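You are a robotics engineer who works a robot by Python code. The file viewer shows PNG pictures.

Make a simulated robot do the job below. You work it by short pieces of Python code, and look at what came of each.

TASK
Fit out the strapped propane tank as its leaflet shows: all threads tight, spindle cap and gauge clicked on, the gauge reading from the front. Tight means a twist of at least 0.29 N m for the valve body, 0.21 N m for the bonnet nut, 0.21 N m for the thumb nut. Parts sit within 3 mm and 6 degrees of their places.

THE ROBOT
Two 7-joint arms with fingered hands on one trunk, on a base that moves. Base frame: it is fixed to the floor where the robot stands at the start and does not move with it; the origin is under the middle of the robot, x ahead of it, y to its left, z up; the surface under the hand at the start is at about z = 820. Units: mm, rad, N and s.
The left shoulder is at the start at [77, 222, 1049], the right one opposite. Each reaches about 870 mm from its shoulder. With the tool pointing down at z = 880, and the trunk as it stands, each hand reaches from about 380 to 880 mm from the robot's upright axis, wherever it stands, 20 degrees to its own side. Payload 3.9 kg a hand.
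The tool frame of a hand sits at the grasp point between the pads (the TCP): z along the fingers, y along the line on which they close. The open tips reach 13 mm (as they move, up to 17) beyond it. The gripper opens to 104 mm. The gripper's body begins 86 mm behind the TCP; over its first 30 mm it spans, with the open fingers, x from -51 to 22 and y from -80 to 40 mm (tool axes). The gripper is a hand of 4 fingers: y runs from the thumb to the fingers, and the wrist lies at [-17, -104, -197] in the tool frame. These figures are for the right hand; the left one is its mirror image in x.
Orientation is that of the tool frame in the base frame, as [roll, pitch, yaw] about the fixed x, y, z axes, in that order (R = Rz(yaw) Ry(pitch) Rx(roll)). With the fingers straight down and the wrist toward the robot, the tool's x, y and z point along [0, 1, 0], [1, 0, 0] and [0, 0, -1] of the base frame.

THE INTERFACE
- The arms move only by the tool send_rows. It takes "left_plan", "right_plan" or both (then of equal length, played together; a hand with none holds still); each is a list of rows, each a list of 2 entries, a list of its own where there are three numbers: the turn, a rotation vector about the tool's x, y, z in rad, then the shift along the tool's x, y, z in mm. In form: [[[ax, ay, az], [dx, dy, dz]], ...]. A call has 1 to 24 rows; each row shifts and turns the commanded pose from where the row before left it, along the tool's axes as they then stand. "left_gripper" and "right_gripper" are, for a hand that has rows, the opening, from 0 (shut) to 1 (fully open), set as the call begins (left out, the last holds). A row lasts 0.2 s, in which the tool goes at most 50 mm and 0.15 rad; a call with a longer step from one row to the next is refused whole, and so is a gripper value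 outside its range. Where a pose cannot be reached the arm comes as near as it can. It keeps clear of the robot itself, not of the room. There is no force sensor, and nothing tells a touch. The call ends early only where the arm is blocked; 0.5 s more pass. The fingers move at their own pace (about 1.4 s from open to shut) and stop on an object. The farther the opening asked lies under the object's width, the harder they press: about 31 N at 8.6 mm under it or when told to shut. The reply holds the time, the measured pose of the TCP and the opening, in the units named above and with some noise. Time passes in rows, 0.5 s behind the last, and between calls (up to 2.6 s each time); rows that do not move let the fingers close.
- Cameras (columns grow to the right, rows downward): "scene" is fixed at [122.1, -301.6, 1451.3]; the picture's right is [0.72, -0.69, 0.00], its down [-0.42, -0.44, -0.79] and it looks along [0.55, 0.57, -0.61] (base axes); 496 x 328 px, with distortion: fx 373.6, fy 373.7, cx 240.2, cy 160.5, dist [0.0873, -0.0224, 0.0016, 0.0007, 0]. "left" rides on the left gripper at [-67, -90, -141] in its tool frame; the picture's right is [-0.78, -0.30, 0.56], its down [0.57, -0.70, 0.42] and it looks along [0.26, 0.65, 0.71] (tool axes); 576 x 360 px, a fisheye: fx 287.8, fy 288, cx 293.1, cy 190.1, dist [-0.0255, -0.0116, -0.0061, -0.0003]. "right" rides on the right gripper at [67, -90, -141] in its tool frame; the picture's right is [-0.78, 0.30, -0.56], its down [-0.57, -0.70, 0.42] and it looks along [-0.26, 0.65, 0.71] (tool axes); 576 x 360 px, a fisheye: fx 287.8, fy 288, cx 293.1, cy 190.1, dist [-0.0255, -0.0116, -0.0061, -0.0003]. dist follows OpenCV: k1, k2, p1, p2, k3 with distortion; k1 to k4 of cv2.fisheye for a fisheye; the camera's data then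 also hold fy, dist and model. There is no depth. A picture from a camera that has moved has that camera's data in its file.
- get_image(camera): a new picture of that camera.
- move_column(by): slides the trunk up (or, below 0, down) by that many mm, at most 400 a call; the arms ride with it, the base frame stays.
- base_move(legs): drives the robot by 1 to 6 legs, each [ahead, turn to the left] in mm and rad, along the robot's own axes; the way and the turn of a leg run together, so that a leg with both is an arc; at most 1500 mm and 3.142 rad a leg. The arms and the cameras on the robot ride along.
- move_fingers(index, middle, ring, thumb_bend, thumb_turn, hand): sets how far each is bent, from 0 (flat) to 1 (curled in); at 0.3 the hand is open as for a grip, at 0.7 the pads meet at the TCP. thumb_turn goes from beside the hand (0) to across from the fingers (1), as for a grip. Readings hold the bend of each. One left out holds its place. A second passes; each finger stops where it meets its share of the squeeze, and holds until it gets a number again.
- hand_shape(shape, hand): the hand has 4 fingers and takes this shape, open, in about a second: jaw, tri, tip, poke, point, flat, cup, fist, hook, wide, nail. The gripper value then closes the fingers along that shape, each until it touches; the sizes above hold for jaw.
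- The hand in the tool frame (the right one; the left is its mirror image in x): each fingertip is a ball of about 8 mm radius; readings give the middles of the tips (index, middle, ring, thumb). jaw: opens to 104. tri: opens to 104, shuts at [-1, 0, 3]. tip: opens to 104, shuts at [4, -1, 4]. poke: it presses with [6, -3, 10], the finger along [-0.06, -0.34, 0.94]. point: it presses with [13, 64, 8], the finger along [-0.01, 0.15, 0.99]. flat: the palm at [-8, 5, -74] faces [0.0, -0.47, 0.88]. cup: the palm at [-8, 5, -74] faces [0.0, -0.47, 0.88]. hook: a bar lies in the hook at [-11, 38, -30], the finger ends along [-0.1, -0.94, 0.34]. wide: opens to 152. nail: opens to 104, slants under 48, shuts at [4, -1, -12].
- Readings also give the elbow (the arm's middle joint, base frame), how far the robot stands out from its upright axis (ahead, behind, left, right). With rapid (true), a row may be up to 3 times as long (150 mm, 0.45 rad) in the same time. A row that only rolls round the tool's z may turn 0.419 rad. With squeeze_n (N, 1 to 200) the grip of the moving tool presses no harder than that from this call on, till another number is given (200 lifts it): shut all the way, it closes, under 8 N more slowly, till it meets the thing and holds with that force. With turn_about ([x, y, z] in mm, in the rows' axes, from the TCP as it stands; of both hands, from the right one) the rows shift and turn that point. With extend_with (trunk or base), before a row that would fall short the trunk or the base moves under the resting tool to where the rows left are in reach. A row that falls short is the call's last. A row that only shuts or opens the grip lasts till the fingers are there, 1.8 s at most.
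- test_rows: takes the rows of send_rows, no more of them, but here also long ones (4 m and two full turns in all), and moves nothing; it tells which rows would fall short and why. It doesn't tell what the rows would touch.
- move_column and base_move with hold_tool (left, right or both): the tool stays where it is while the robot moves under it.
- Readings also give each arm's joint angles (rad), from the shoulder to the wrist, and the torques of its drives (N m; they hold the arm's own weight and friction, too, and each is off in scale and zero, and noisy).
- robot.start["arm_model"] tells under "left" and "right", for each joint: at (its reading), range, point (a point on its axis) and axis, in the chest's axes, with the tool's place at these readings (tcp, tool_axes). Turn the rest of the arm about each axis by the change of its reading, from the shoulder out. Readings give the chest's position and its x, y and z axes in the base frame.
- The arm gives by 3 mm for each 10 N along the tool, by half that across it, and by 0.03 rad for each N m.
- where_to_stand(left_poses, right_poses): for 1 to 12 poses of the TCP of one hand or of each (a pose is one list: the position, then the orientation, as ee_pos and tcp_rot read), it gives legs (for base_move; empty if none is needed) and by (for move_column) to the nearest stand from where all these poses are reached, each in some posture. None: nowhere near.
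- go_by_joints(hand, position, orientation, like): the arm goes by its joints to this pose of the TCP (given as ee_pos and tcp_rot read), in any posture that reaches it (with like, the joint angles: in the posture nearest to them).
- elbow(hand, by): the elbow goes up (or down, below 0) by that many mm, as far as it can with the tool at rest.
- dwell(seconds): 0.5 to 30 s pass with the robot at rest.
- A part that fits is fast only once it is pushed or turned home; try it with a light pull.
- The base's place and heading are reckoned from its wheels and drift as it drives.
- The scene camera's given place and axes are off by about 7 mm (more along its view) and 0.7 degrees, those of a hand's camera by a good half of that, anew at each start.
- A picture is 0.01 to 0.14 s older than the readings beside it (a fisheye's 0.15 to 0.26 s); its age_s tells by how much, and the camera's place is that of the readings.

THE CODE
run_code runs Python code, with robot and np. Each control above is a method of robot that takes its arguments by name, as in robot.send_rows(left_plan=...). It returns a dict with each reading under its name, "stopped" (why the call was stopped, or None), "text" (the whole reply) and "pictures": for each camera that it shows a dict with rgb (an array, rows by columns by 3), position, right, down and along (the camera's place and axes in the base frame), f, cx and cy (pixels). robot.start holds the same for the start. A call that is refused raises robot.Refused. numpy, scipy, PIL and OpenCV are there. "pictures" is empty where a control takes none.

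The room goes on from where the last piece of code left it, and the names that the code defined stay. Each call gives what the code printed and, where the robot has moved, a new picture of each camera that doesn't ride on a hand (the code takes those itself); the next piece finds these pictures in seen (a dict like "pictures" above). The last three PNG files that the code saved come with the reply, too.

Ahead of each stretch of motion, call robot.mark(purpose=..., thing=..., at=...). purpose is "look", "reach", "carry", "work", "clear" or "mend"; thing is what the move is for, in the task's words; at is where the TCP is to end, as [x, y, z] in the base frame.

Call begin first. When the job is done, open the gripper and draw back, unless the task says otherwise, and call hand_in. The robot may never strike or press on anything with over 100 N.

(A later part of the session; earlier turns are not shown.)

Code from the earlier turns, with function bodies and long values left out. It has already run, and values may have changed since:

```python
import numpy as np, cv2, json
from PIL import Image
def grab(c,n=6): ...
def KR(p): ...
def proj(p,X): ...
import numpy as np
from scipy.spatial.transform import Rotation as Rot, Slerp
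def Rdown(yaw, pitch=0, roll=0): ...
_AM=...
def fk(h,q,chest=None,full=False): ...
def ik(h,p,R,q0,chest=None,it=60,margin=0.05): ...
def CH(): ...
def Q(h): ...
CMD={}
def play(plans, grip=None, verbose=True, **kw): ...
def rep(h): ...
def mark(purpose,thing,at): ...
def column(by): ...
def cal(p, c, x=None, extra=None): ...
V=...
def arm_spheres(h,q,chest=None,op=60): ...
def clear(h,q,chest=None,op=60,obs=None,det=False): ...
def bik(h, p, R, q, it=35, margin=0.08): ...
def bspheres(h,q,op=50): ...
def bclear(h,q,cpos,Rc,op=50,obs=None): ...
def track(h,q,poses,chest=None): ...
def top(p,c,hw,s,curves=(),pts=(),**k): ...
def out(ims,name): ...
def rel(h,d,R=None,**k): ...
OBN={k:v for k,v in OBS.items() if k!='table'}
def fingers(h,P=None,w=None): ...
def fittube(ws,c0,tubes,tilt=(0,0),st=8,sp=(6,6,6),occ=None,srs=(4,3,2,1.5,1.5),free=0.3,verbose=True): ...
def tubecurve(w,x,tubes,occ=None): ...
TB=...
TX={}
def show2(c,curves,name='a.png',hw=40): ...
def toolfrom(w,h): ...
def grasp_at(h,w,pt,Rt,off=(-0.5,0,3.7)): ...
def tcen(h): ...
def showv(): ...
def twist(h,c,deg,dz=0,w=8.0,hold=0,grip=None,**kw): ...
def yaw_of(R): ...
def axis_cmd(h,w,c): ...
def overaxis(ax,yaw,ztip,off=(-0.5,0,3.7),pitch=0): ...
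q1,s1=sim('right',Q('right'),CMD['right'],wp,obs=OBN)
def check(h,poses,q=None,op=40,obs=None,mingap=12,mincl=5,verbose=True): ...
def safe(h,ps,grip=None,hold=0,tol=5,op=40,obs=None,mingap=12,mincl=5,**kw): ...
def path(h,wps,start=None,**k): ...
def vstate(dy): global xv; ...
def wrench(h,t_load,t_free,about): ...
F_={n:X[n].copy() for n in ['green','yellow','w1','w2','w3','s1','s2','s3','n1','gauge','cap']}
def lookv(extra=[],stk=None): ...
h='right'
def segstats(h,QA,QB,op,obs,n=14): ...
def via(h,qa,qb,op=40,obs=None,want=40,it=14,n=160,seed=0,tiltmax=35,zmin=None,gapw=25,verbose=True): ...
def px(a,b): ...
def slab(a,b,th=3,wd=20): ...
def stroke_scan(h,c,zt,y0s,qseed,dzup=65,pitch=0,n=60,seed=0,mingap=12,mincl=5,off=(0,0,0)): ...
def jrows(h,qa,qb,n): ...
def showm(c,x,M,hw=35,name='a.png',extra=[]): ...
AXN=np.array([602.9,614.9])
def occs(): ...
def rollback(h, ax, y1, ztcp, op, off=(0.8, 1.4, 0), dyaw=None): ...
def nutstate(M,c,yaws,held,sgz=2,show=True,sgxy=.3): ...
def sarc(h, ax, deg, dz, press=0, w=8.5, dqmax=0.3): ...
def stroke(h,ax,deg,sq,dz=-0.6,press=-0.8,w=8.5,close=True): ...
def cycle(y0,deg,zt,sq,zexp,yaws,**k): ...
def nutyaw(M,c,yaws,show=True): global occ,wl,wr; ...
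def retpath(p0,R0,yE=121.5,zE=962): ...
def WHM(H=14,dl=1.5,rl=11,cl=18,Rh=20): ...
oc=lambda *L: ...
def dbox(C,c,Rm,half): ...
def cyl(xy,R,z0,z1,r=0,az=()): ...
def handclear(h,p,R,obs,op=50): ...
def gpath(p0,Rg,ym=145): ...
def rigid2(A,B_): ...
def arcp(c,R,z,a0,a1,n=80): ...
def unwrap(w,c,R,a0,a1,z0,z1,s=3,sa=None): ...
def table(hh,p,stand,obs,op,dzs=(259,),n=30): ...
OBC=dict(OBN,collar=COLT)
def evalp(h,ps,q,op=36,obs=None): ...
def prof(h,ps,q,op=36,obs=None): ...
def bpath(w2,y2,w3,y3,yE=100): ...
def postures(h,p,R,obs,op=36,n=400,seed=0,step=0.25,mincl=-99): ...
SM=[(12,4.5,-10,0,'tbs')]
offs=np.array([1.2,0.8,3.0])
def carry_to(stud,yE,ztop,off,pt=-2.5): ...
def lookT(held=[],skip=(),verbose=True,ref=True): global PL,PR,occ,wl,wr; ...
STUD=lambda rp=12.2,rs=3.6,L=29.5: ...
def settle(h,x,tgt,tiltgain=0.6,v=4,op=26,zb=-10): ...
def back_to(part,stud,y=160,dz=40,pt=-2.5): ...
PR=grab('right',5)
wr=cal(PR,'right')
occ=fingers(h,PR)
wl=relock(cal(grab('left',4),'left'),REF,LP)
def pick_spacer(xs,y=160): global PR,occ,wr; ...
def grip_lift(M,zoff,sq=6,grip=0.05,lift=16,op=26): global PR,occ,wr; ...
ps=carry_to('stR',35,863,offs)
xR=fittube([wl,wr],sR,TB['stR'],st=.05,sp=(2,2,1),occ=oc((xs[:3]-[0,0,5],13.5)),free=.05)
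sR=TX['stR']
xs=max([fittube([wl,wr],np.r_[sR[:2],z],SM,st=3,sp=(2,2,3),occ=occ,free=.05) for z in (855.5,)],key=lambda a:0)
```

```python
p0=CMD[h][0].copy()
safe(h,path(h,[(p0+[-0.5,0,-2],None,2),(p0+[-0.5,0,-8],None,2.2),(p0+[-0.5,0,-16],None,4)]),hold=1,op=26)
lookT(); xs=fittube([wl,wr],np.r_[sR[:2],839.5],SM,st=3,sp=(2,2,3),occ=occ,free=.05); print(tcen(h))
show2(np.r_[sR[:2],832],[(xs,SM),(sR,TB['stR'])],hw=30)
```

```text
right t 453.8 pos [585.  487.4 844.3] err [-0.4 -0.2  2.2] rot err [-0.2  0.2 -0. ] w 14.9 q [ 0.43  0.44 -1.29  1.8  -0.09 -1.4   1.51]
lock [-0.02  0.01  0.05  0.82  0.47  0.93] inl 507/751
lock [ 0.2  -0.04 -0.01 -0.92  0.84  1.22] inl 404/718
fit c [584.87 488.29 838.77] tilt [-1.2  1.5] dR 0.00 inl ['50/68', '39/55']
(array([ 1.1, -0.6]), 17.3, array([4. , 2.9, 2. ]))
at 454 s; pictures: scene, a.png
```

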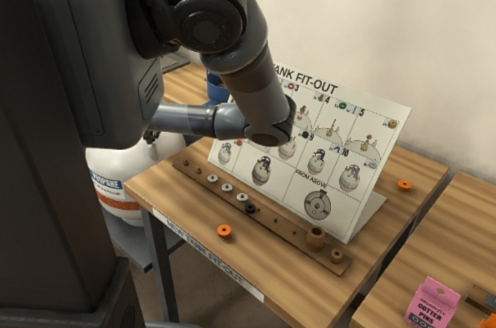

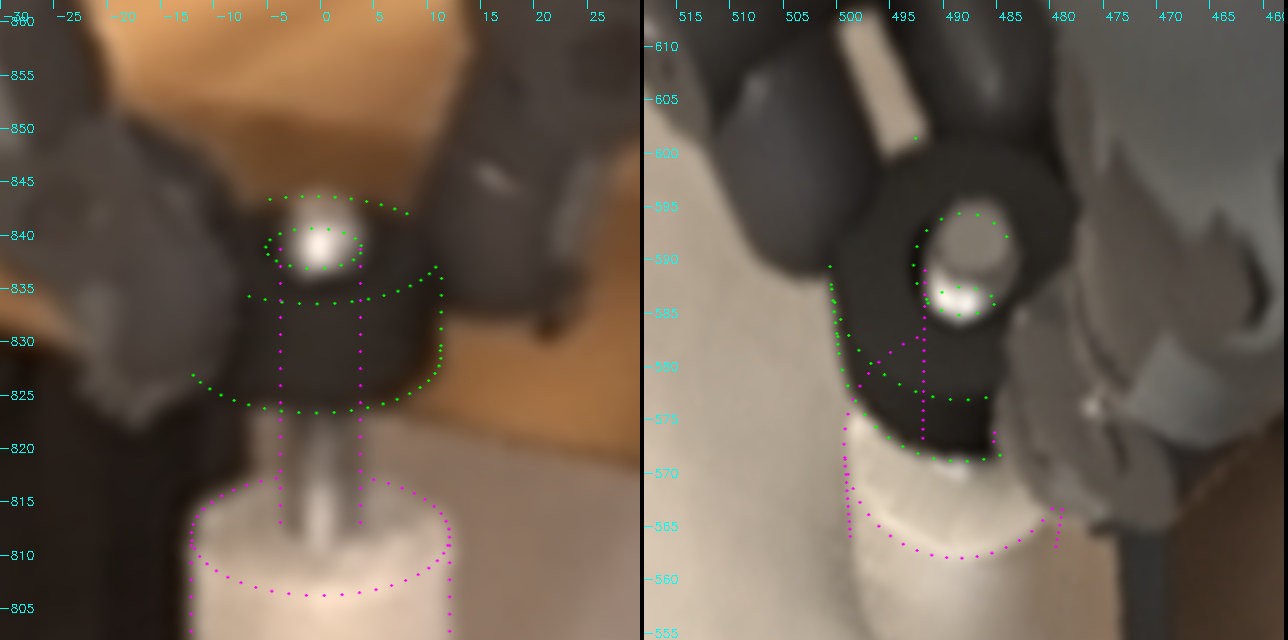

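```python
sL=TX['stL']; TCL=cal(V['TL'][0],'left'); RcT=KR(TCL)[1]; pcT=TCL['position']   # camera axes and place in the left tool frame
def leftview(p,R,pts):
    uv=proj(TCL,(np.array(pts)-p)@R); r=np.hypot(uv[:,0]-293,uv[:,1]-190)
    m=np.minimum.reduce([np.maximum(uv[:,0]-335,115-uv[:,1]),565-uv[:,0],uv[:,1]-12,348-uv[:,1],285-r,uv[:,0]-12])
    return uv,m
def obs_search(tg,wts,cambox,avoid,n=6000,seed=0,mmin=22,top=5,obs=None,azs=None,qref=None):
    rng=np.random.default_rng(seed); ch=CH(); qref=Q('left') if qref is None else qref; P=[];RR=[];SC=[]; tg=np.array(tg,float); p0,R0=fk('left',qref)
    for k in range(n):
        cam=rng.uniform(*cambox); R=Rot.from_rotvec(rng.normal(size=3)*0.55).as_matrix()@R0 if k%2 else Rot.random(random_state=rng.integers(1e9)).as_matrix()
        if k%2==0:   # aim roughly
            d=tg.mean(0)-cam; d/=np.linalg.norm(d); a=R@(RcT.T@np.array([np.sin(.62),-0.05,np.cos(.62)])); ax=np.cross(a,d); R=Rot.from_rotvec(ax/np.linalg.norm(ax)*np.arccos(np.clip(a@d/np.linalg.norm(a),-1,1))).as_matrix()@R
        p=cam-R@pcT; uv,m=leftview(p,R,tg)
        if m.min()<mmin: continue
        P.append(p);RR.append(R);SC.append((np.linalg.norm(tg-cam,axis=1)*wts).sum()/np.sum(wts)+0.15*np.linalg.norm(p-p0)+25*Rot.from_matrix(R@R0.T).magnitude())
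    P=np.array(P);RR=np.array(RR);SC=np.array(SC); print(len(P),'candidates')
    q,e=bik('left',(P-ch[0])@ch[1],ch[1].T@RR,np.tile(qref,(len(P),1)),margin=0.15); cl=bclear('left',q,*ch,36,obs or OBN)
    C,r=bspheres('left',q,36); C=C@ch[1].T+ch[0]; g=np.min([ (np.linalg.norm(C[:,:,None]-A[None,None],axis=3)-r[None,:,None]-ra[None,None]).min((1,2)) for A,ra in avoid],0)
    SC=SC+1000*(e>3e-3)+6*np.maximum(35-cl,0)+6*np.maximum(35-g,0)+15*np.abs(q-qref).max(1); o=np.argsort(SC)[:top]
    for i in o: print('%d'%SC[i],'tcp',P[i].round(),'cam',(P[i]+RR[i]@pcT).round(),'cl %d gap %d'%(cl[i],g[i]),q[i].round(2),leftview(P[i],RR[i],tg)[0].round().tolist())
    return [(P[i],RR[i],q[i]) for i in o]
qL,e=ik(h,np.r_[sL[:2],826],Rdown(85,-2.5),np.array([1.03,-0.1,-1.32,0.75,0.64,-0.68,0.62])); print(qL.round(2),e,clear(h,qL,None,30,OBN,True))
qL2=ik(h,np.r_[sL[:2],885],Rdown(85,-2.5),qL)[0]; qRw=ik(h,np.r_[sR[:2],846],Rdown(-25),Q(h))[0]; qRw2=ik(h,np.r_[sR[:2],846],Rdown(20),Q(h))[0]
avoid=[arm_spheres(h,q_,None,36) for q_ in (qL,qL2,qRw,qRw2)]+[(np.array([np.r_[AXN,z] for z in (850,950,1050)]),np.full(3,150.))]
res=obs_search([sL+[0,0,10],sL-[0,0,25],sR+[0,0,10],sR-[0,0,25]],[1,1,.6,.6],([250,620,880],[420,800,1000]),avoid,n=14000)
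```

```text
[ 1.22 -0.35 -1.9   0.29  1.6  -0.44  0.26] 0.03819283333482952 {'ltable': (79, 21), 'tank': (23, 20), 'vbody': (34, 40), 'wheel': (16, 19), 'cap': (11, 19), 'outlet': (30, 35)}
2750 candidates
371 tcp [477. 788. 905.] cam [303. 742. 946.] cl 36 gap 35 [-0.01  0.39  0.37  1.48  1.77 -1.19 -1.41] [[368.0, 230.0], [385.0, 257.0], [524.0, 108.0], [535.0, 132.0]]
374 tcp [463. 779. 910.] cam [283. 742. 887.] cl 50 gap 36 [ 0.01  0.34  0.5   1.3   2.   -1.41 -1.9 ] [[383.0, 253.0], [406.0, 276.0], [505.0, 95.0], [524.0, 114.0]]
378 tcp [469. 785. 928.] cam [289. 777. 887.] cl 48 gap 35 [ 0.12  0.41  0.48  1.16  2.04 -1.57 -2.06] [[400.0, 264.0], [427.0, 283.0], [488.0, 96.0], [508.0, 110.0]]
379 tcp [473. 791. 925.] cam [292. 759. 941.] cl 49 gap 36 [ 0.02  0.41  0.42  1.42  1.86 -1.32 -1.63] [[384.0, 246.0], [404.0, 269.0], [508.0, 100.0], [522.0, 121.0]]
379 tcp [471. 787. 905.] cam [305. 734. 967.] cl 36 gap 38 [-0.06  0.41  0.33  1.58  1.66 -1.11 -1.21] [[365.0, 220.0], [379.0, 247.0], [532.0, 114.0], [539.0, 139.0]]
at 454 s; pictures: none, as the robot has not moved
```

```python
import inspect, glob
import re
src={}
for i in range(1,27):
    t=open(f'/workdir/runs/start0/lib{i}.py').read()
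    for m in re.finditer(r'^def (\w+)\(.*?(?=^\S|\Z)',t,flags=re.S|re.M):
        pass
    import ast
    for node in ast.parse(t).body:
        if isinstance(node,ast.FunctionDef): src[node.name]=ast.get_source_segment(t,node)
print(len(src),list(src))
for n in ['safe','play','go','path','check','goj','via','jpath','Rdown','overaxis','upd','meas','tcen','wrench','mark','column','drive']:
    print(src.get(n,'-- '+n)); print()
```

```text
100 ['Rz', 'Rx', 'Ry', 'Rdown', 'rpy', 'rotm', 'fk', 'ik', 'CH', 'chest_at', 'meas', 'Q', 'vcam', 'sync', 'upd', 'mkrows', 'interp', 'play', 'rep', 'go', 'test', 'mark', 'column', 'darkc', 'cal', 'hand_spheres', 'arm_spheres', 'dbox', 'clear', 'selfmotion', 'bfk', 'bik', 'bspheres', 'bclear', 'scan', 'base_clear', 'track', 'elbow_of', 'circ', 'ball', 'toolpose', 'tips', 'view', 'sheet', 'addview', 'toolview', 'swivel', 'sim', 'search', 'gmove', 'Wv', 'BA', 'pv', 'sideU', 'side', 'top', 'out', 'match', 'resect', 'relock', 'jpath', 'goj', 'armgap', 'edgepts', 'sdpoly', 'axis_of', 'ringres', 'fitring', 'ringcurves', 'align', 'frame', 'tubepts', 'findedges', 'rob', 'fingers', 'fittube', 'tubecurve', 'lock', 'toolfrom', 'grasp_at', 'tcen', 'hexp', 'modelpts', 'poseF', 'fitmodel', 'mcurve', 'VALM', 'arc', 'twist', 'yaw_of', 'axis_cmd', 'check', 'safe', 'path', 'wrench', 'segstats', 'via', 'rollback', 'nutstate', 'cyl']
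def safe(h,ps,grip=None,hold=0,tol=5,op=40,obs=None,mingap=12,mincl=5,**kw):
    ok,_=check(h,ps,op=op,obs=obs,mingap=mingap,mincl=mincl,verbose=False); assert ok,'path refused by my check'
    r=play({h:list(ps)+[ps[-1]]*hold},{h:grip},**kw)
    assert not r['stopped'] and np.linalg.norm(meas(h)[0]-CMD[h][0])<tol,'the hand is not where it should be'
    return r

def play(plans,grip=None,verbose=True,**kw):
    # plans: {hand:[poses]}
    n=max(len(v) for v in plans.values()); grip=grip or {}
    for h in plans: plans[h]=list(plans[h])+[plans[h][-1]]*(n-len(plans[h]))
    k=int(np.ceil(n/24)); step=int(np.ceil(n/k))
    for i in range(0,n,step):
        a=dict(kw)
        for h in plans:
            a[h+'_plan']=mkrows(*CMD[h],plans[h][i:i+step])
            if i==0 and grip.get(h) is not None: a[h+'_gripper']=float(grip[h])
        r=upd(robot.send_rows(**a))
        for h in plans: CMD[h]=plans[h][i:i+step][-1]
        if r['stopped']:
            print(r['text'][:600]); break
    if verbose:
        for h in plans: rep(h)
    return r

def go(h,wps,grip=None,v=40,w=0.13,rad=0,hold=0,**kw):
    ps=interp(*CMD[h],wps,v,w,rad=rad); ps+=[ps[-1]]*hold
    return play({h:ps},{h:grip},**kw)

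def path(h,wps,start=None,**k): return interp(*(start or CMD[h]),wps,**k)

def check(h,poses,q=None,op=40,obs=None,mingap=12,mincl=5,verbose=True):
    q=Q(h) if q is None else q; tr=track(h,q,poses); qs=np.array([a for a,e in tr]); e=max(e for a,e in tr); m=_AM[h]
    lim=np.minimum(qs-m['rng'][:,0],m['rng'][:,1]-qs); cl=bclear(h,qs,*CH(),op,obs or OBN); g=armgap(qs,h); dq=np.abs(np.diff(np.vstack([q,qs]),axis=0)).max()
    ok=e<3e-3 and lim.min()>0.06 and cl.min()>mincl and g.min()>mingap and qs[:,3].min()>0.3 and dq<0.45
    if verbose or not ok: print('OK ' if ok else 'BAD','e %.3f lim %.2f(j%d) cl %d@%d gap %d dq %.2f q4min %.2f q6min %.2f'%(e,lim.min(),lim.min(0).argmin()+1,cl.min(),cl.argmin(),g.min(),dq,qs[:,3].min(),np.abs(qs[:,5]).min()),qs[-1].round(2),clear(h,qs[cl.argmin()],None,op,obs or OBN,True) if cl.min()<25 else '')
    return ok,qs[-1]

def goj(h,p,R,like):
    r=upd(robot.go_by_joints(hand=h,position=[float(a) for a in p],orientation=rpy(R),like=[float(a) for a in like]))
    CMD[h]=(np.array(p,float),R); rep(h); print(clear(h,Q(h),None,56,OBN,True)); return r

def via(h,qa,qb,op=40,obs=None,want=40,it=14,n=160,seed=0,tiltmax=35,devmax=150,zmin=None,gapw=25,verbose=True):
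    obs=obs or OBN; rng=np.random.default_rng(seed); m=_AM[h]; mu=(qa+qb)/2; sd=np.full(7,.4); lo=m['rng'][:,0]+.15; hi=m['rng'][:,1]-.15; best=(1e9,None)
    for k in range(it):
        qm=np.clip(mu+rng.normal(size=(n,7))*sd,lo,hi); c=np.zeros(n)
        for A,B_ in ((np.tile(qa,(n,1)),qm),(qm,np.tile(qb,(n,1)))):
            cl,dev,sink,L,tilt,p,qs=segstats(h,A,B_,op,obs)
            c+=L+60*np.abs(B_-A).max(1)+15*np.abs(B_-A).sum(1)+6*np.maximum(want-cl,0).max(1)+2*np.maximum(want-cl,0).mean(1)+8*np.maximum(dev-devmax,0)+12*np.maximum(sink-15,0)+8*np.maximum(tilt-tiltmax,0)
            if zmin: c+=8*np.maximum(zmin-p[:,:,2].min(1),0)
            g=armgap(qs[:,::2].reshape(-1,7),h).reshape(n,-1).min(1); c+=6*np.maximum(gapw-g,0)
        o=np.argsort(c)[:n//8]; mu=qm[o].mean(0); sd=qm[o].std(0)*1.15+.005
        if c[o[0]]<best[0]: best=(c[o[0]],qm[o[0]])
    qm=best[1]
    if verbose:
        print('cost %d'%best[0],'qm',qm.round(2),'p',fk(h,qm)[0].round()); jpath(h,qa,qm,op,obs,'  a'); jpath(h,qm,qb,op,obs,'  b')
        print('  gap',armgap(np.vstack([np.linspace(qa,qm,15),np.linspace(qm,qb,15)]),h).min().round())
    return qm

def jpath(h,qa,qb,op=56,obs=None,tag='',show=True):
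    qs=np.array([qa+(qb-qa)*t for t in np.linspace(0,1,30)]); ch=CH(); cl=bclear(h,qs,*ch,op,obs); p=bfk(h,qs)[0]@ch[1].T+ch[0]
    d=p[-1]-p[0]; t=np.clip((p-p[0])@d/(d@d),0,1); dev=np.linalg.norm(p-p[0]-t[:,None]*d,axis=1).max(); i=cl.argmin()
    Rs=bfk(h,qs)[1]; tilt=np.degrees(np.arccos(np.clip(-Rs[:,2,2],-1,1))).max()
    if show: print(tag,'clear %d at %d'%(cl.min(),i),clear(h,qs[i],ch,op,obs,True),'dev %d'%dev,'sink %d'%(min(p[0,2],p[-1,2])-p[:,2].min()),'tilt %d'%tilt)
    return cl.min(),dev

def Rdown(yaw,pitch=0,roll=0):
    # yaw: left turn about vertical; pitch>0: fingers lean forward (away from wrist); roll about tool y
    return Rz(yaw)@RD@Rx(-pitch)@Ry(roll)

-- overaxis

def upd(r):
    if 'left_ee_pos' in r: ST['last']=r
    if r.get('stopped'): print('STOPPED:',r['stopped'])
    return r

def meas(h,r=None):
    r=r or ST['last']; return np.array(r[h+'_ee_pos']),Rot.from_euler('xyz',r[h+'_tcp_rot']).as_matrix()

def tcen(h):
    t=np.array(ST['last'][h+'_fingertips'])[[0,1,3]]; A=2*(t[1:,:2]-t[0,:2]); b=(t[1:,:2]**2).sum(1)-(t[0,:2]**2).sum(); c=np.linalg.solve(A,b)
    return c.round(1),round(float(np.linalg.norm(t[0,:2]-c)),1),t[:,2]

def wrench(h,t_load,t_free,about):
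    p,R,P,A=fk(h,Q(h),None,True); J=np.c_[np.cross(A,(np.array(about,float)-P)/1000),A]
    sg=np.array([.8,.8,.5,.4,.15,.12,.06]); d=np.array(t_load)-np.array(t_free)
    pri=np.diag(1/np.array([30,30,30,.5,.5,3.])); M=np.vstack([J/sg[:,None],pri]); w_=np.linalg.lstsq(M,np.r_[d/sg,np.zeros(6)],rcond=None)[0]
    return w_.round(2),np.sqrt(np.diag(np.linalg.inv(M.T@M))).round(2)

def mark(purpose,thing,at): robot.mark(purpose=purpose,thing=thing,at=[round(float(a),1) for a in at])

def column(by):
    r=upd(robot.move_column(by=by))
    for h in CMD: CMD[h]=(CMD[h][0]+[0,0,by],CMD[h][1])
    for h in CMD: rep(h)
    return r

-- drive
at 454 s; pictures: none, as the robot has not moved
```

```python
np.set_printoptions(suppress=True,linewidth=180)
print('TX',TX); print('TB',TB); print('SM',SM); print('F_',F_)
for k,v in OBN.items(): print(k,[None if a is None else np.round(a,1).tolist() if np.ndim(a)<2 else 'R' for a in v])
print([k for k in OBC if k not in OBN],[k for k in OBN if k not in OBC])
print(CMD); print(res[0],res[3]); print(s1 if 's1' in globals() else None)
print(_AM['right']['rng'],_AM['left']['rng'])
```

```text
TX {'neck': array([602.78706114, 614.75314569, 840.04075057]), 'gpin': array([520.45, 612.35, 828.6 ]), 'stL': array([576.05, 741.1 , 841.6 ]), 'stB': array([730.55, 619.6 , 842.  ]), 'stR': array([584.3, 488. , 841.7])}
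TB {'neck': [(13.7, 10.3, -13, 0), (24, 0, -22, -13, 'ts')], 'gpin': [(20.9, 0, -17, 0, 'tbs')], 'stL': [(3.75, 0, -29.6, -1.2, 's'), (12.1, 0, -47.6, -29.6, 'ts')], 'stB': [(3.75, 0, -19, -1.2, 's'), (12, 0, -29.3, -19.2, 'ts'), (12.1, 0, -47, -30, 's')], 'stR': [(3.75, 0, -29.6, -1.2, 's'), (12.1, 0, -47.6, -29.6, 'ts')]}
SM [(12, 4.5, -10, 0, 'tbs')]
F_ {'green': array([585.71408768, 334.02571622, 839.22533811]), 'yellow': array([586.86841682, 284.14960322, 838.52640321]), 'w1': array([588.58979899, 234.59201935, 837.16616294]), 'w2': array([589.85948318, 184.31871562, 837.22198735]), 'w3': array([591.55859296, 133.96140724, 837.74451033]), 's1': array([580.62753352,  99.33486852, 835.56098697]), 's2': array([587.56935161,  60.44898153, 836.72114909]), 's3': array([585.48580791,   2.98740428, 837.1195949 ]), 'n1': array([492.93805112,  93.70500451, 834.35287558]), 'gauge': array([520.51252317, -89.80763528, 834.34161696]), 'cap': array([491.6099559 , 360.93402843, 826.72845091])}
leaf [[723.7, 104.5, 953.9], 'R', [211.0, 151.0, 4.0]]
leafbase [[741.7, 105.0, 823.0], 'R', [98.0, 211.0, 3.0]]
wall [[1172.3, 137.8, 1000.0], 'R', [100.0, 2000.0, 1000.0]]
peg [[915.9, -653.6, 1050.0], 'R', [25.0, 315.0, 260.0]]
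pink [[599.3, -409.1, 860.0], 'R', [25.0, 150.0, 70.0]]
collar [[962.7, 545.2, 881.5], None, [85.0, 82.0, 61.5, -305.8, -45.8]]
ltable [[713.2, 1249.5, 795.0], 'R', [330.0, 400.0, 20.0]]
dispenser [[508.4, 922.4, 860.0], 'R', [75.0, 60.0, 50.0]]
tank [[602.9, 614.9, 645.0], None, [150.0, 0.0, 145.0]]
gus1 [[793.3, -16.5, 907.5], 'R', [93.9, 3.0, 12.0]]
gus2 [[786.3, 235.5, 907.5], 'R', [93.9, 3.0, 12.0]]
vbody [[602.9, 614.9, 861.5], None, [24.0, 0.0, 46.5]]
wheel [[602.9, 614.9, 917.0], None, [29.0, 0.0, 9.0]]
cap [[602.9, 614.9, 935.5], None, [8.5, 0.0, 9.5]]
outlet [[588.4, 634.1, 870.0], 'R', [15.0, 17.0, 17.0]]
gauge [[520.4, 612.4, 814.5], None, [21.0, 0.0, 14.5]]
[] []
{'left': (array([605.50478552, 752.60946258, 931.80024811]), array([[ 0.52776752,  0.57748988,  0.62286988],
       [ 0.83027997, -0.5054234 , -0.23490926],
       [ 0.17915529,  0.64113387, -0.74622433]])), 'right': (array([585.44074611, 487.5832922 , 842.11365299]), array([[-0.57355338,  0.8182535 , -0.0387006 ],
       [ 0.81902122,  0.57370504, -0.00817114],
       [ 0.01551666, -0.0363832 , -0.99921744]]))}
(array([476.59281399, 787.78798885, 904.84904873]), array([[ 0.12021102,  0.71386967,  0.68988362],
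       [ 0.99128065, -0.04854009, -0.12250118],
       [-0.05396286,  0.69859427, -0.71348024]]), array([-0.01439088,  0.3946268 ,  0.37286855,  1.47560384,  1.76535239, -1.19196781, -1.41365691])) (array([473.29561415, 791.44753594, 925.29730812]), array([[ 0.21595542,  0.61877388,  0.75530268],
       [ 0.96909149, -0.23032256, -0.08839234],
       [ 0.11926837,  0.7510462 , -0.64938791]]), array([ 0.02171647,  0.41241427,  0.41686548,  1.42475461,  1.8564276 , -1.31565541, -1.62564539]))
(array([602.8151177, 614.950229 , 885.7      ]), array([[ 0.0348995 , -0.99939083,  0.        ],
       [-0.99939083, -0.0348995 , -0.        ],
       [ 0.        ,  0.        , -1.        ]]))
[[-1.15192  2.96706]
 [-0.40143  2.56563]
 [-2.56563  2.56563]
 [ 0.03491  2.51327]
 [-2.86234  2.86234]
 [-2.00713  2.00713]
 [-3.00197  3.00197]] [[-1.15192  2.96706]
 [-0.40143  2.56563]
 [-2.56563  2.56563]
 [ 0.03491  2.51327]
 [-2.86234  2.86234]
 [-2.00713  2.00713]
 [-3.00197  3.00197]]
at 454 s; pictures: none, as the robot has not moved
```

```python
h='right'
mark('carry','spacer',CMD[h][0]+[-0.5,0,-15.8])
p0=CMD[h][0].copy()
safe(h,path(h,[(p0+[-0.5,0,-15.8],None,5)]),hold=1,op=26); print(tcen(h))
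lookT(skip=('stR',))
x=fittube([wl,wr],np.r_[TX['stR'][:2],822.8],SM,st=3,sp=(2,2,2),occ=occ,free=.05)
show2(np.r_[TX['stR'][:2],822],[(x,SM),(TX['stR'],[(3.75,0,-19,-1.2,'s'),(12.1,0,-47,-30,'s')])])
```

```text
right t 455.3 pos [583.5 486.6 828.1] err [-1.4 -1.   1.8] rot err [-0.2  0.1 -0. ] w 13.6 q [ 0.43  0.43 -1.32  1.76 -0.1  -1.36  1.54]
(array([-0.1, -0.5]), 17.2, array([4.6, 3.8, 3.6]))
lock [-0.    0.03 -0.01  0.51  0.32  0.27] inl 444/652
lock [ 0.16 -0.06 -0.04 -1.05  1.1   0.72] inl 329/651
fit c [584.5  487.72 822.93] tilt [-0.2  2.1] dR -0.00 inl ['46/64', '37/54']
at 455 s; pictures: scene, a.png
```

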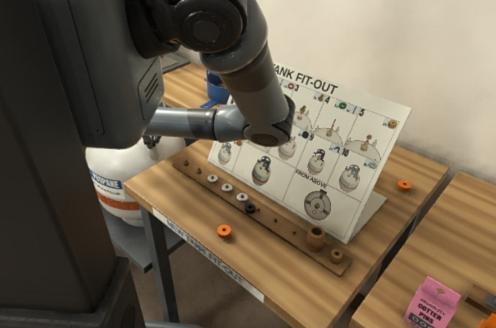

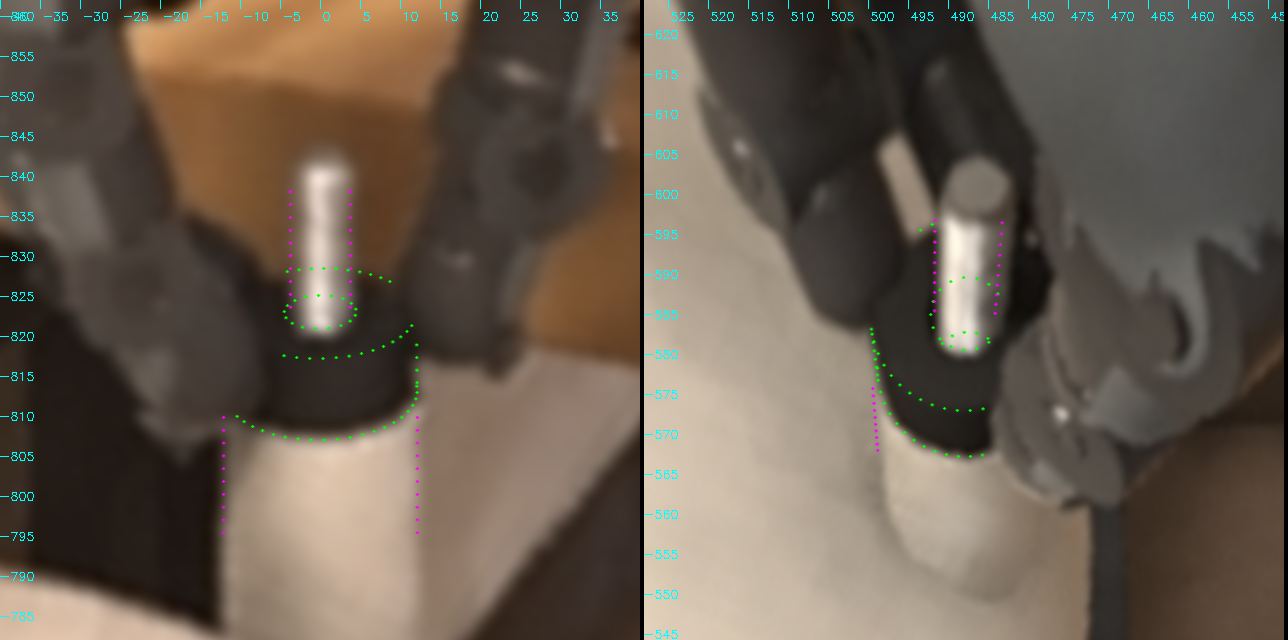

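```python
TB['stR']=list(TB['stB'])
s1x=np.array([580.6,101.7,836.])
# simulate: back to s1, then to stL
ps=back_to(s1x,'stR',y=165)
ev=evalp(h,ps,Q(h)); print(ev); q1=ev['q']
pA,RA=ps[-1]
ch0=CH()
for dzc in (0,-40,-80):
  for yE in (60,70,80,90):
    for pt in (-2.5,):
        mid=[(np.array([583,400,890.]),Rdown(118,pt)),(np.array([680,530,905.]),Rdown(max(yE+15,85),pt)),(np.array([690,660,900.]),Rdown(yE+5,pt)),(np.array([620,740,885.]),Rdown(yE,pt))]
        pp=path(h,[(np.r_[580.6,125,870],None),(np.array([586,220,872.]),Rdown(155,pt))]+mid+[overaxis(TX['stL'],yE,862,(0.2,.7,3.7),pt),overaxis(TX['stL'],yE,823,(0.2,.7,3.7),pt)+(10,)],start=(pA,RA),v=45,rad=1.2)
        ch=(ch0[0]+[0,0,dzc],ch0[1])
        tr=track(h,ik(h,pA,RA,q1,ch)[0],pp,ch); qs=np.array([a for a,e in tr]); m=_AM[h]
        cl=bclear(h,qs,*ch,30,OBN)
        print(dzc,yE,'e %.3f'%max(e for a,e in tr),'cl %d@%d/%d'%(cl.min(),cl.argmin(),len(cl)),'end cl %d'%cl[-1],'lim %.2f'%np.minimum(qs-m['rng'][:,0],m['rng'][:,1]-qs).min(),qs[-1].round(2),clear(h,qs[cl.argmin()],ch,30,OBN,True))
```

```text
{'e': np.float64(0.0004533660291639246), 'lim': np.float64(0.0592822284538852), 'cl': np.float64(32.92611310571294), 'dq': np.float64(0.3070287082035992), 'q4': np.float64(1.7773545365455814), 'q': array([ 1.20516189,  1.72384682, -2.1875494 ,  2.45398777,  1.7315242 , -0.6370025 , -1.71818118]), 'n': 23, 'gap': np.float64(191.29299808687315)}
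0 60 e 0.010 cl 25@23/24 end cl 25 lim 0.03 [ 1.26 -0.37 -2.13  0.43  1.23 -0.55  1.22] {'ltable': (70, 21), 'dispenser': (71, 22), 'tank': (26, 24), 'vbody': (48, 40), 'wheel': (30, 19), 'cap': (34, 19), 'outlet': (52, 35)}
0 70 e 0.001 cl 24@23/24 end cl 24 lim 0.03 [ 1.23 -0.37 -2.03  0.37  1.3  -0.49  0.89] {'ltable': (68, 21), 'dispenser': (68, 22), 'tank': (25, 24), 'vbody': (44, 19), 'wheel': (26, 19), 'cap': (28, 19), 'outlet': (49, 35)}
0 80 e 0.006 cl 23@22/23 end cl 23 lim 0.04 [ 1.25 -0.36 -2.04  0.36  1.54 -0.42  0.54] {'ltable': (69, 21), 'dispenser': (69, 22), 'tank': (25, 24), 'vbody': (42, 19), 'wheel': (23, 19), 'cap': (23, 19), 'outlet': (45, 35)}
0 90 e 0.038 cl 16@22/23 end cl 16 lim 0.07 [ 1.24 -0.28 -1.84  0.45  1.54 -0.43  0.23] {'ltable': (76, 21), 'dispenser': (77, 22), 'tank': (23, 24), 'vbody': (37, 19), 'wheel': (18, 19), 'cap': (16, 19), 'outlet': (37, 35)}
-40 60 e 0.307 cl 14@23/24 end cl 14 lim 0.03 [ 1.78 -0.3  -2.54  0.83  2.83 -0.18  0.4 ] {'tank': (38, 24), 'vbody': (39, 35), 'wheel': (21, 40), 'cap': (14, 19), 'outlet': (33, 34), 'gauge': (75, 32)}
-40 70 e 0.212 cl 17@23/24 end cl 17 lim 0.03 [ 1.66 -0.34 -2.54  0.62  2.83 -0.28  0.17] {'ltable': (77, 21), 'dispenser': (74, 22), 'tank': (30, 24), 'vbody': (41, 40), 'wheel': (23, 19), 'cap': (18, 19), 'outlet': (40, 35)}
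-40 80 e 0.120 cl 18@22/23 end cl 18 lim 0.03 [ 1.64 -0.36 -2.54  0.58  2.83 -0.29  0.02] {'ltable': (74, 21), 'dispenser': (72, 22), 'tank': (28, 24), 'vbody': (40, 19), 'wheel': (21, 19), 'cap': (18, 19), 'outlet': (40, 35)}
-40 90 e 0.028 cl 22@12/23 end cl 23 lim 0.03 [ 1.6  -0.35 -2.45  0.59  2.52 -0.29  0.09] {'vbody': (32, 21), 'wheel': (23, 21), 'cap': (39, 22), 'outlet': (60, 20)}
-80 60 e 0.258 cl 12@0/24 end cl 26 lim 0.03 [ 1.88 -0.32 -2.54  0.81  2.83 -0.31  0.47] {'leaf': (12, 18), 'leafbase': (38, 32), 'gus1': (79, 41)}
-80 70 e 0.170 cl 12@0/24 end cl 23 lim 0.03 [ 1.86 -0.33 -2.54  0.79  2.83 -0.27  0.31] {'leaf': (12, 18), 'leafbase': (38, 32), 'gus1': (79, 41)}
-80 80 e 0.103 cl 12@0/23 end cl 22 lim 0.03 [ 1.84 -0.34 -2.54  0.78  2.83 -0.25  0.15] {'leaf': (12, 18), 'leafbase': (38, 32), 'gus1': (79, 41)}
-80 90 e 0.103 cl 12@0/23 end cl 22 lim 0.03 [ 1.81 -0.32 -2.48  0.76  2.73 -0.25  0.04] {'leaf': (12, 18), 'leafbase': (38, 32), 'gus1': (79, 41)}
at 455 s; pictures: none, as the robot has not moved
```

```python
m=_AM['right']; rng=np.random.default_rng(0)
for dzc in (0,-40,-80,-120):
  ch=(ch0[0]+[0,0,dzc],ch0[1])
  for yE in (45,55,65,75,85,100):
    p,R=overaxis(TX['stL'],yE,823,(0.2,.7,3.7),-2.5); n=300
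    q0=rng.uniform(m['rng'][:,0],m['rng'][:,1],(n,7))*[.6,.7,.8,1,1,1,1]+[.4,.3,0,0,0,0,0]
    q,e=bik(h,np.tile((p-ch[0])@ch[1],(n,1)),np.tile(ch[1].T@R,(n,1,1)),q0); q=q[(e<3e-3)&(q[:,5]<0)]
    if not len(q): print(dzc,yE,'none'); continue
    cl=bclear(h,q,*ch,30,OBN); lim=np.minimum(q-m['rng'][:,0],m['rng'][:,1]-q); lim[:,3]-=.25; lim=lim.min(1)
    i=np.argmax(np.minimum(cl,25)+100*lim); print(dzc,yE,len(q),'cl %d lim %.2f'%(cl[i],lim[i]),q[i].round(2),'q3 range',q[:,2].min().round(2),q[:,2].max().round(2))
```

```text
0 45 none
0 55 none
0 65 none
0 75 none
0 85 none
0 100 none
-40 45 106 cl 24 lim 0.11 [ 1.32 -0.29 -1.89  0.61  0.98 -0.84  1.52] q3 range -2.19 -1.57
-40 55 76 cl 24 lim 0.20 [ 1.32 -0.2  -1.86  0.72  0.94 -0.76  1.39] q3 range -2.4 -1.19
-40 65 93 cl 24 lim 0.25 [ 1.31 -0.15 -1.83  0.77  0.94 -0.67  1.21] q3 range -2.49 -1.01
-40 75 88 cl 24 lim 0.28 [ 1.31 -0.12 -1.8   0.79  1.02 -0.58  0.98] q3 range -2.45 -0.9
-40 85 99 cl 22 lim 0.29 [ 1.28 -0.11 -1.72  0.76  1.14 -0.54  0.63] q3 range -2.46 -0.83
-40 100 92 cl 24 lim 0.22 [ 1.27 -0.18 -1.58  0.59  1.5  -0.56 -0.05] q3 range -2.14 -0.88
-80 45 98 cl 24 lim 0.24 [ 1.39 -0.16 -1.78  0.84  0.92 -0.95  1.56] q3 range -2.39 -1.08
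-80 55 97 cl 24 lim 0.31 [ 1.41 -0.09 -1.81  0.92  0.94 -0.83  1.44] q3 range -2.48 -0.93
-80 65 90 cl 24 lim 0.36 [ 1.37 -0.05 -1.74  0.95  0.91 -0.76  1.23] q3 range -2.48 -0.83
-80 75 94 cl 24 lim 0.38 [ 1.37 -0.02 -1.73  0.96  0.98 -0.67  1.01] q3 range -2.46 -0.75
-80 85 90 cl 22 lim 0.40 [ 1.38 -0.01 -1.73  0.95  1.13 -0.58  0.74] q3 range -2.49 -0.69
-80 100 87 cl 24 lim 0.37 [ 1.36 -0.03 -1.62  0.85  1.43 -0.58  0.15] q3 range -2.31 -0.62
-120 45 94 cl 24 lim 0.33 [ 1.48 -0.07 -1.75  0.99  0.96 -1.01  1.58] q3 range -2.43 -0.92
-120 55 80 cl 24 lim 0.38 [ 1.49 -0.02 -1.77  1.06  0.97 -0.89  1.45] q3 range -2.45 -0.83
-120 65 86 cl 24 lim 0.43 [ 1.44  0.03 -1.7   1.08  0.93 -0.83  1.24] q3 range -2.46 -0.75
-120 75 97 cl 24 lim 0.46 [ 1.45  0.06 -1.71  1.09  1.02 -0.72  1.04] q3 range -2.49 -0.69
-120 85 87 cl 22 lim 0.47 [ 1.45  0.07 -1.69  1.08  1.14 -0.64  0.77] q3 range -2.49 -0.63
-120 100 85 cl 24 lim 0.46 [ 1.42  0.06 -1.6   1.    1.41 -0.62  0.24] q3 range -2.26 -0.55
at 455 s; pictures: none, as the robot has not moved
```

```python
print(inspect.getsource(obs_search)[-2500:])
chL=(ch0[0]+[0,0,-80],ch0[1])
for k in (0,3):
    p,R,q=res[k]; ps=path('left',[(p+[0,0,80],R)],v=30,w=0.1); ev=evalp('left',ps,Q('left')); print(k,ev)
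    print('  low clear',clear('left',ev['q'],chL,40,OBC,True), leftview(p,R,[TX['stL'],TX['stR'],TX['stB'],np.r_[AXN,930]])[0].round())
print(Q('left'))
print({k:np.round(v[0]) for k,v in OBC.items()})
```

```text
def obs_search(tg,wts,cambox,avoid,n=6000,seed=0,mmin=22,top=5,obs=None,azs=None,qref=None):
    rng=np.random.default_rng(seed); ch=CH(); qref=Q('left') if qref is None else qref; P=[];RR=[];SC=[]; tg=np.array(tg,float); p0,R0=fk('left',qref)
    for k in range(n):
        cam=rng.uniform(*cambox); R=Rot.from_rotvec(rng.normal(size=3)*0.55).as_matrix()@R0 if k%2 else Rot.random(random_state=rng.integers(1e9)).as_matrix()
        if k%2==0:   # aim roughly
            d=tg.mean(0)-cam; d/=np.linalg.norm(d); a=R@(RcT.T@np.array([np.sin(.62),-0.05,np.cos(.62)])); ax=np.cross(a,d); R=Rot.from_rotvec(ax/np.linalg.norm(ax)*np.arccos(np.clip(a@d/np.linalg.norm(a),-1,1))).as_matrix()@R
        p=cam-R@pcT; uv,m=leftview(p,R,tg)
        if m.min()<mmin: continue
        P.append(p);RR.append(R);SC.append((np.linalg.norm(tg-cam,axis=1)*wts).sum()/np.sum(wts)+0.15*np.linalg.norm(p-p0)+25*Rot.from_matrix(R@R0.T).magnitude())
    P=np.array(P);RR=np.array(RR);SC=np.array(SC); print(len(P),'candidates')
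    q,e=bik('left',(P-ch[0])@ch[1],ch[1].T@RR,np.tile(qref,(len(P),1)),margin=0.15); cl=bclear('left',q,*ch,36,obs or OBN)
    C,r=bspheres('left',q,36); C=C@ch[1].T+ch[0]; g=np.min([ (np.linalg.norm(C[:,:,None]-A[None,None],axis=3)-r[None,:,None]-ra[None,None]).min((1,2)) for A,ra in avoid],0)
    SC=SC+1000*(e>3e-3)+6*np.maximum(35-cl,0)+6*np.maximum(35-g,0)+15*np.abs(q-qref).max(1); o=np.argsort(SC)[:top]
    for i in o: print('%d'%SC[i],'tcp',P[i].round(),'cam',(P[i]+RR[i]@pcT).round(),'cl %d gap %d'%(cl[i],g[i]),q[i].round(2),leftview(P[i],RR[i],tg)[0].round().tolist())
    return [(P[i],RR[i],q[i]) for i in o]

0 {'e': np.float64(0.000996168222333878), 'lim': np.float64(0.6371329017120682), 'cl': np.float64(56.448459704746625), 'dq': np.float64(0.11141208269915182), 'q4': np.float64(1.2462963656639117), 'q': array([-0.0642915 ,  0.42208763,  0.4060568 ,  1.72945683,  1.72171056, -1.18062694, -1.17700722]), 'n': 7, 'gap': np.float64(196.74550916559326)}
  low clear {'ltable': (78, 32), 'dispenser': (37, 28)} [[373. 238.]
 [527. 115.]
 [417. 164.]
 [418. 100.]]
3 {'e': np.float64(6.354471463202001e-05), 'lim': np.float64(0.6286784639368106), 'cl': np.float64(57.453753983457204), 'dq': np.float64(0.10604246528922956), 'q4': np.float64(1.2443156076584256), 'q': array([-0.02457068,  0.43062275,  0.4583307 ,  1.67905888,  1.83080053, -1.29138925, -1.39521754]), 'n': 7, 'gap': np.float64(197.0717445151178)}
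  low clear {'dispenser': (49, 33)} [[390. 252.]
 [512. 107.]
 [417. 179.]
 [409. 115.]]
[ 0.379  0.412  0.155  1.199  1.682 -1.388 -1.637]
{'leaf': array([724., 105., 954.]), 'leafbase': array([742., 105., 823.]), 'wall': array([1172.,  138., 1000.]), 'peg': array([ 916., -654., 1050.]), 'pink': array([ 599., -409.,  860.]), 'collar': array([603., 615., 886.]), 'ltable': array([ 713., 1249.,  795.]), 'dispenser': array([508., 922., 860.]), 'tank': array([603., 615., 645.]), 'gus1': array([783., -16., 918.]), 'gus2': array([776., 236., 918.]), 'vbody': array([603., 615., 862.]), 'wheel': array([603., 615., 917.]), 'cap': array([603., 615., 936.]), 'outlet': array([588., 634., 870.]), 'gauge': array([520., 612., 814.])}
at 455 s; pictures: none, as the robot has not moved
```

```python
h='right'
ps=back_to(s1x,'stR',y=165,dz=35)
ok,_=check(h,ps,op=36); assert ok
pL,RL,qL=res[0]; psL=path('left',[(pL+[0,0,80],RL)],v=14,w=0.06); okL,_=check('left',psL,op=36); assert okL; print(len(ps),len(psL))
mark('clear','spacer',CMD[h][0]+[0,0,36])
rel(h,[0,0,0],grip=0.335,verbose=False); print(tcen(h))
mark('reach','spacer',ps[-1][0])
r=play({h:ps+[ps[-1]],'left':psL}); assert not r['stopped']
PR=grab('right',4); wr=cal(PR,'right'); occ=fingers(h,PR)
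xs=fittube([wr],s1x,SM,st=.3,sp=(3,3,.3),occ=occ)
out([top(wr,xs[:3],45,7,[tubecurve(wr,xs,SM,occ)],tick=10,gain=.6)],'b.png')
```

```text
OK  e 0.000 lim 0.07(j4) cl 32@0 gap 191 dq 0.31 q4min 1.78 q6min 0.38 [ 1.2   1.7  -2.19  2.44  1.73 -0.62 -1.72] 
OK  e 0.000 lim 0.63(j6) cl 54@0 gap 194 dq 0.06 q4min 1.22 q6min 1.18 [-0.06  0.42  0.41  1.73  1.72 -1.18 -1.18] 
23 12
(array([0.6, 0.9]), 26.4, array([4.6, 3.6, 2.9]))
right t 462.1 pos [580.7 100.6 873.2] err [ 0.1 -1.1  2.2] rot err [ 0.1  0.1 -0. ] w 34.0 q [ 1.11  1.73 -2.09  2.45  1.72 -0.65 -1.71]
left t 462.1 pos [474.4 786.4 985.3] err [-2.2 -1.4  0.5] rot err [ 0.4 -0.  -0. ] w 35.6 q [-0.07  0.42  0.41  1.74  1.72 -1.18 -1.18]
fit c [581.59  99.33 835.98] tilt [-0.  0.] dR -0.06 inl ['82/95']
at 462 s; pictures: scene, b.png
```

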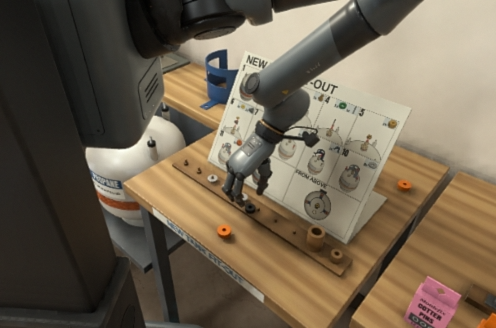

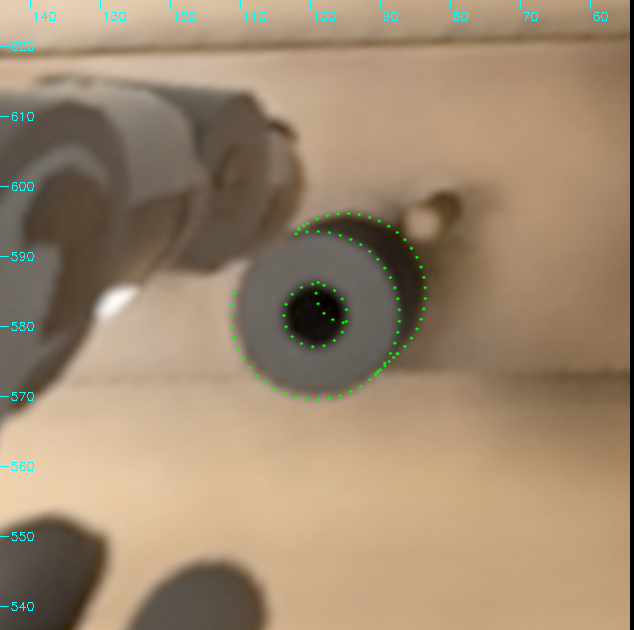

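```python
x,o=pick_spacer(xs,y=168)
out([top(wr,x[:3],35,9,[tubecurve(wr,x,SM,occ)],tick=5,gain=.6)],'b.png')
```

```text
[581.04470912 100.19776678 836.45423383]
right t 463.4 pos [579.8 101.1 840.2] err [-1.2  0.9  3.7] rot err [-0.1 -0.3 -0.3] w 34.7 q [ 1.09  1.59 -2.13  2.35  1.69 -0.58 -1.73]
fit c [579.63 100.93 835.98] tilt [-0.  0.] dR 0.01 inl ['62/82']
in tool [0.90801052 1.5082652  3.22216572] [581.13568969 101.52993139 839.27678137]
at 463 s; pictures: scene, b.png
```

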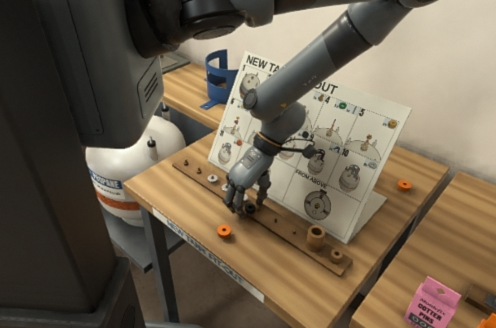

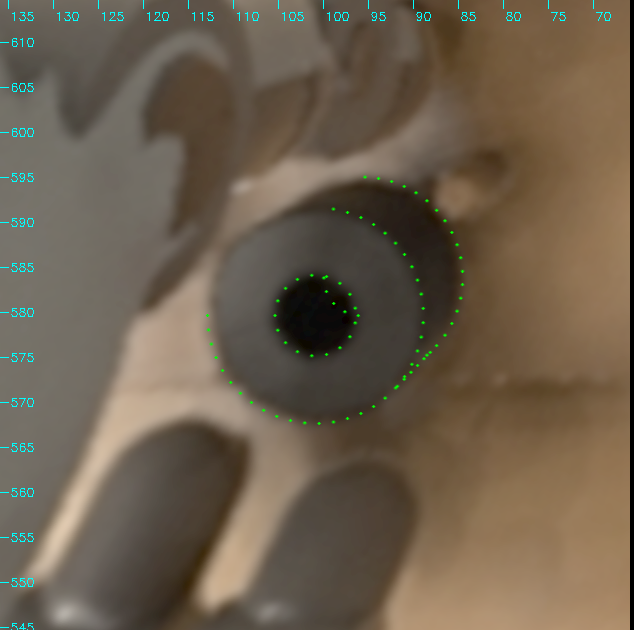

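```python
mark('carry','spacer',np.r_[TX['stL'][:2],827])
x,off=grip_lift(SM,3.2)
```

```text
(array([-9. ,  0.2]), 21.5, array([4.1, 3.9, 2.9]))
right t 465.7 pos [581.6 100.8 852.8] err [0.6 0.6 0.3] rot err [-0.  -0.1 -0.2] w 16.6 q [ 1.11  1.64 -2.12  2.39  1.71 -0.62 -1.74]
(array([-1.8, -0.5]), 18.4, array([4.5, 3. , 1.9]))
fit c [581.11 100.69 851.13] tilt [-0.7 -2.1] dR 0.00 inl ['41/50']
in tool [-0.7738404   0.27461878  3.23206744]
at 466 s; pictures: scene, b.png
```

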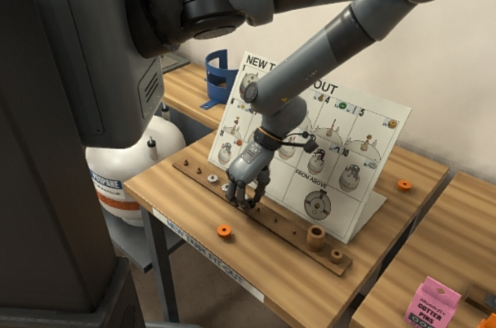

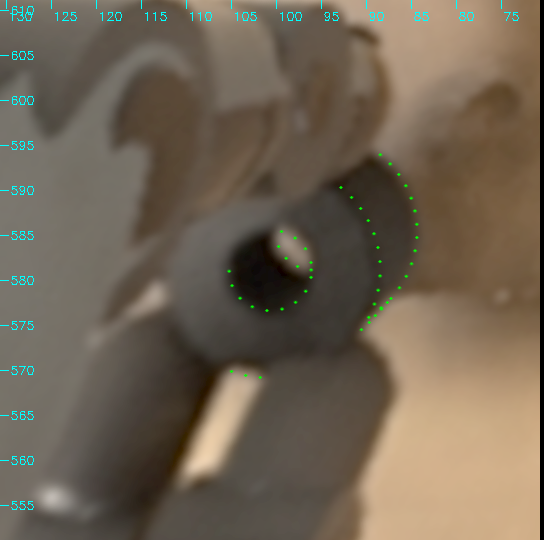

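```python
pt=-2.5; p0=CMD[h][0]
for yE in (70,80):
    ps=path(h,[(np.r_[p0[0],p0[1]+25,870],None),(np.array([586,220,872.]),Rdown(155,pt)),(np.array([585,400,935.]),Rdown(118,pt)),(np.array([588,590,990.]),Rdown(yE+12,pt)),(np.array([580,690,988.]),Rdown(yE+3,pt)),overaxis(TX['stL'],yE,962,off,pt)],v=45,rad=1.2)
    ev=evalp(h,ps,Q(h),op=20); print(yE,ev)
    pe,Re=ps[-1]
    p2=path(h,[(pe+[0,0,-80-59],Re)],start=(pe+[0,0,-80],Re),v=10)
    tr=track(h,ev['q'],p2,chL); qs=np.array([a for a,e in tr]); print('   ',max(e for a,e in tr),qs[-1].round(2),bclear(h,qs,*chL,36,OBN).round())
    A,ra=bspheres(h,qs,36); Bq,rb=bspheres('left',Q('left')[None],40); print('   gap',(np.linalg.norm(A[:,:,None]-Bq[:,None],axis=3)-ra[:,None]-rb).min((1,2)).round())
```

```text
70 {'e': np.float64(0.0006008270727858268), 'lim': np.float64(0.09747809542181818), 'cl': np.float64(29.769553623520096), 'dq': np.float64(0.31153203421112363), 'q4': np.float64(1.0910607066266038), 'q': array([ 1.29883265,  0.03537304, -1.45191805,  1.09106071,  0.80825784, -0.93226584,  0.99930928]), 'n': 18, 'gap': np.float64(60.87002849836385)}
    0.0009276782016329837 [ 1.22 -0.05 -1.52  0.92  0.77 -0.81  1.  ] [56. 54. 51. 44. 37. 29. 24.]
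   gap [61. 60. 58. 57. 57. 57. 57.]
80 {'e': np.float64(0.0006500452396000689), 'lim': np.float64(0.09723756887126189), 'cl': np.float64(28.916259634580115), 'dq': np.float64(0.32493984812858384), 'q4': np.float64(1.0998817363940223), 'q': array([ 1.32979538,  0.06792658, -1.4791358 ,  1.09988174,  0.93806226, -0.82974313,  0.79740199]), 'n': 17, 'gap': np.float64(53.393589554400805)}
    0.0009072797339378841 [ 1.25 -0.02 -1.55  0.93  0.91 -0.72  0.78] [53. 51. 48. 41. 33. 27. 24.]
   gap [53. 53. 52. 51. 52. 54. 55.]
at 466 s; pictures: none, as the robot has not moved
```

```python
yE=72
ps=path(h,[(np.r_[p0[0],p0[1]+25,870],None),(np.array([586,220,872.]),Rdown(155,pt)),(np.array([585,400,935.]),Rdown(118,pt)),(np.array([588,590,990.]),Rdown(yE+12,pt)),(np.array([580,690,988.]),Rdown(yE+3,pt)),overaxis(TX['stL'],yE,964,off,pt)],v=45,rad=1.2)
safe(h,ps,op=20)
column(-80); print(CH()[0])
PL,PR=grab('left',4),grab('right',4); wl,wr=cal(PL,'left'),cal(PR,'right'); occ=fingers('right',PR)
Image.fromarray(np.vstack([cv2.resize(PL['rgb'],None,fx=2,fy=2,interpolation=cv2.INTER_CUBIC),cv2.resize(PR['rgb'],None,fx=2,fy=2,interpolation=cv2.INTER_CUBIC)])).save('c.png')
show2(np.r_[TX['stL'][:2],850],[(TX['stL'],TB['stL'])],hw=55)
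```

```text
right t 469.8 pos [575.2 740.7 968.1] err [-0.1 -0.5  0.9] rot err [ 0.  -0.1 -0. ] w 14.3 q [ 1.3   0.05 -1.45  1.11  0.83 -0.92  0.96]
left t 471.3 pos [475.8 786.6 904.6] err [-0.8 -1.2 -0.2] rot err [ 0.4 -0.1 -0.1] w 35.6 q [-0.07  0.42  0.41  1.74  1.72 -1.18 -1.18]
right t 471.3 pos [576.7 740.3 889. ] err [ 1.4 -0.9  1.8] rot err [ 0.  -0.1 -0. ] w 14.1 q [ 1.31  0.05 -1.45  1.11  0.83 -0.92  0.96]
[ 256.1  197.4 1229. ]
at 471 s; pictures: scene, c.png, a.png
```

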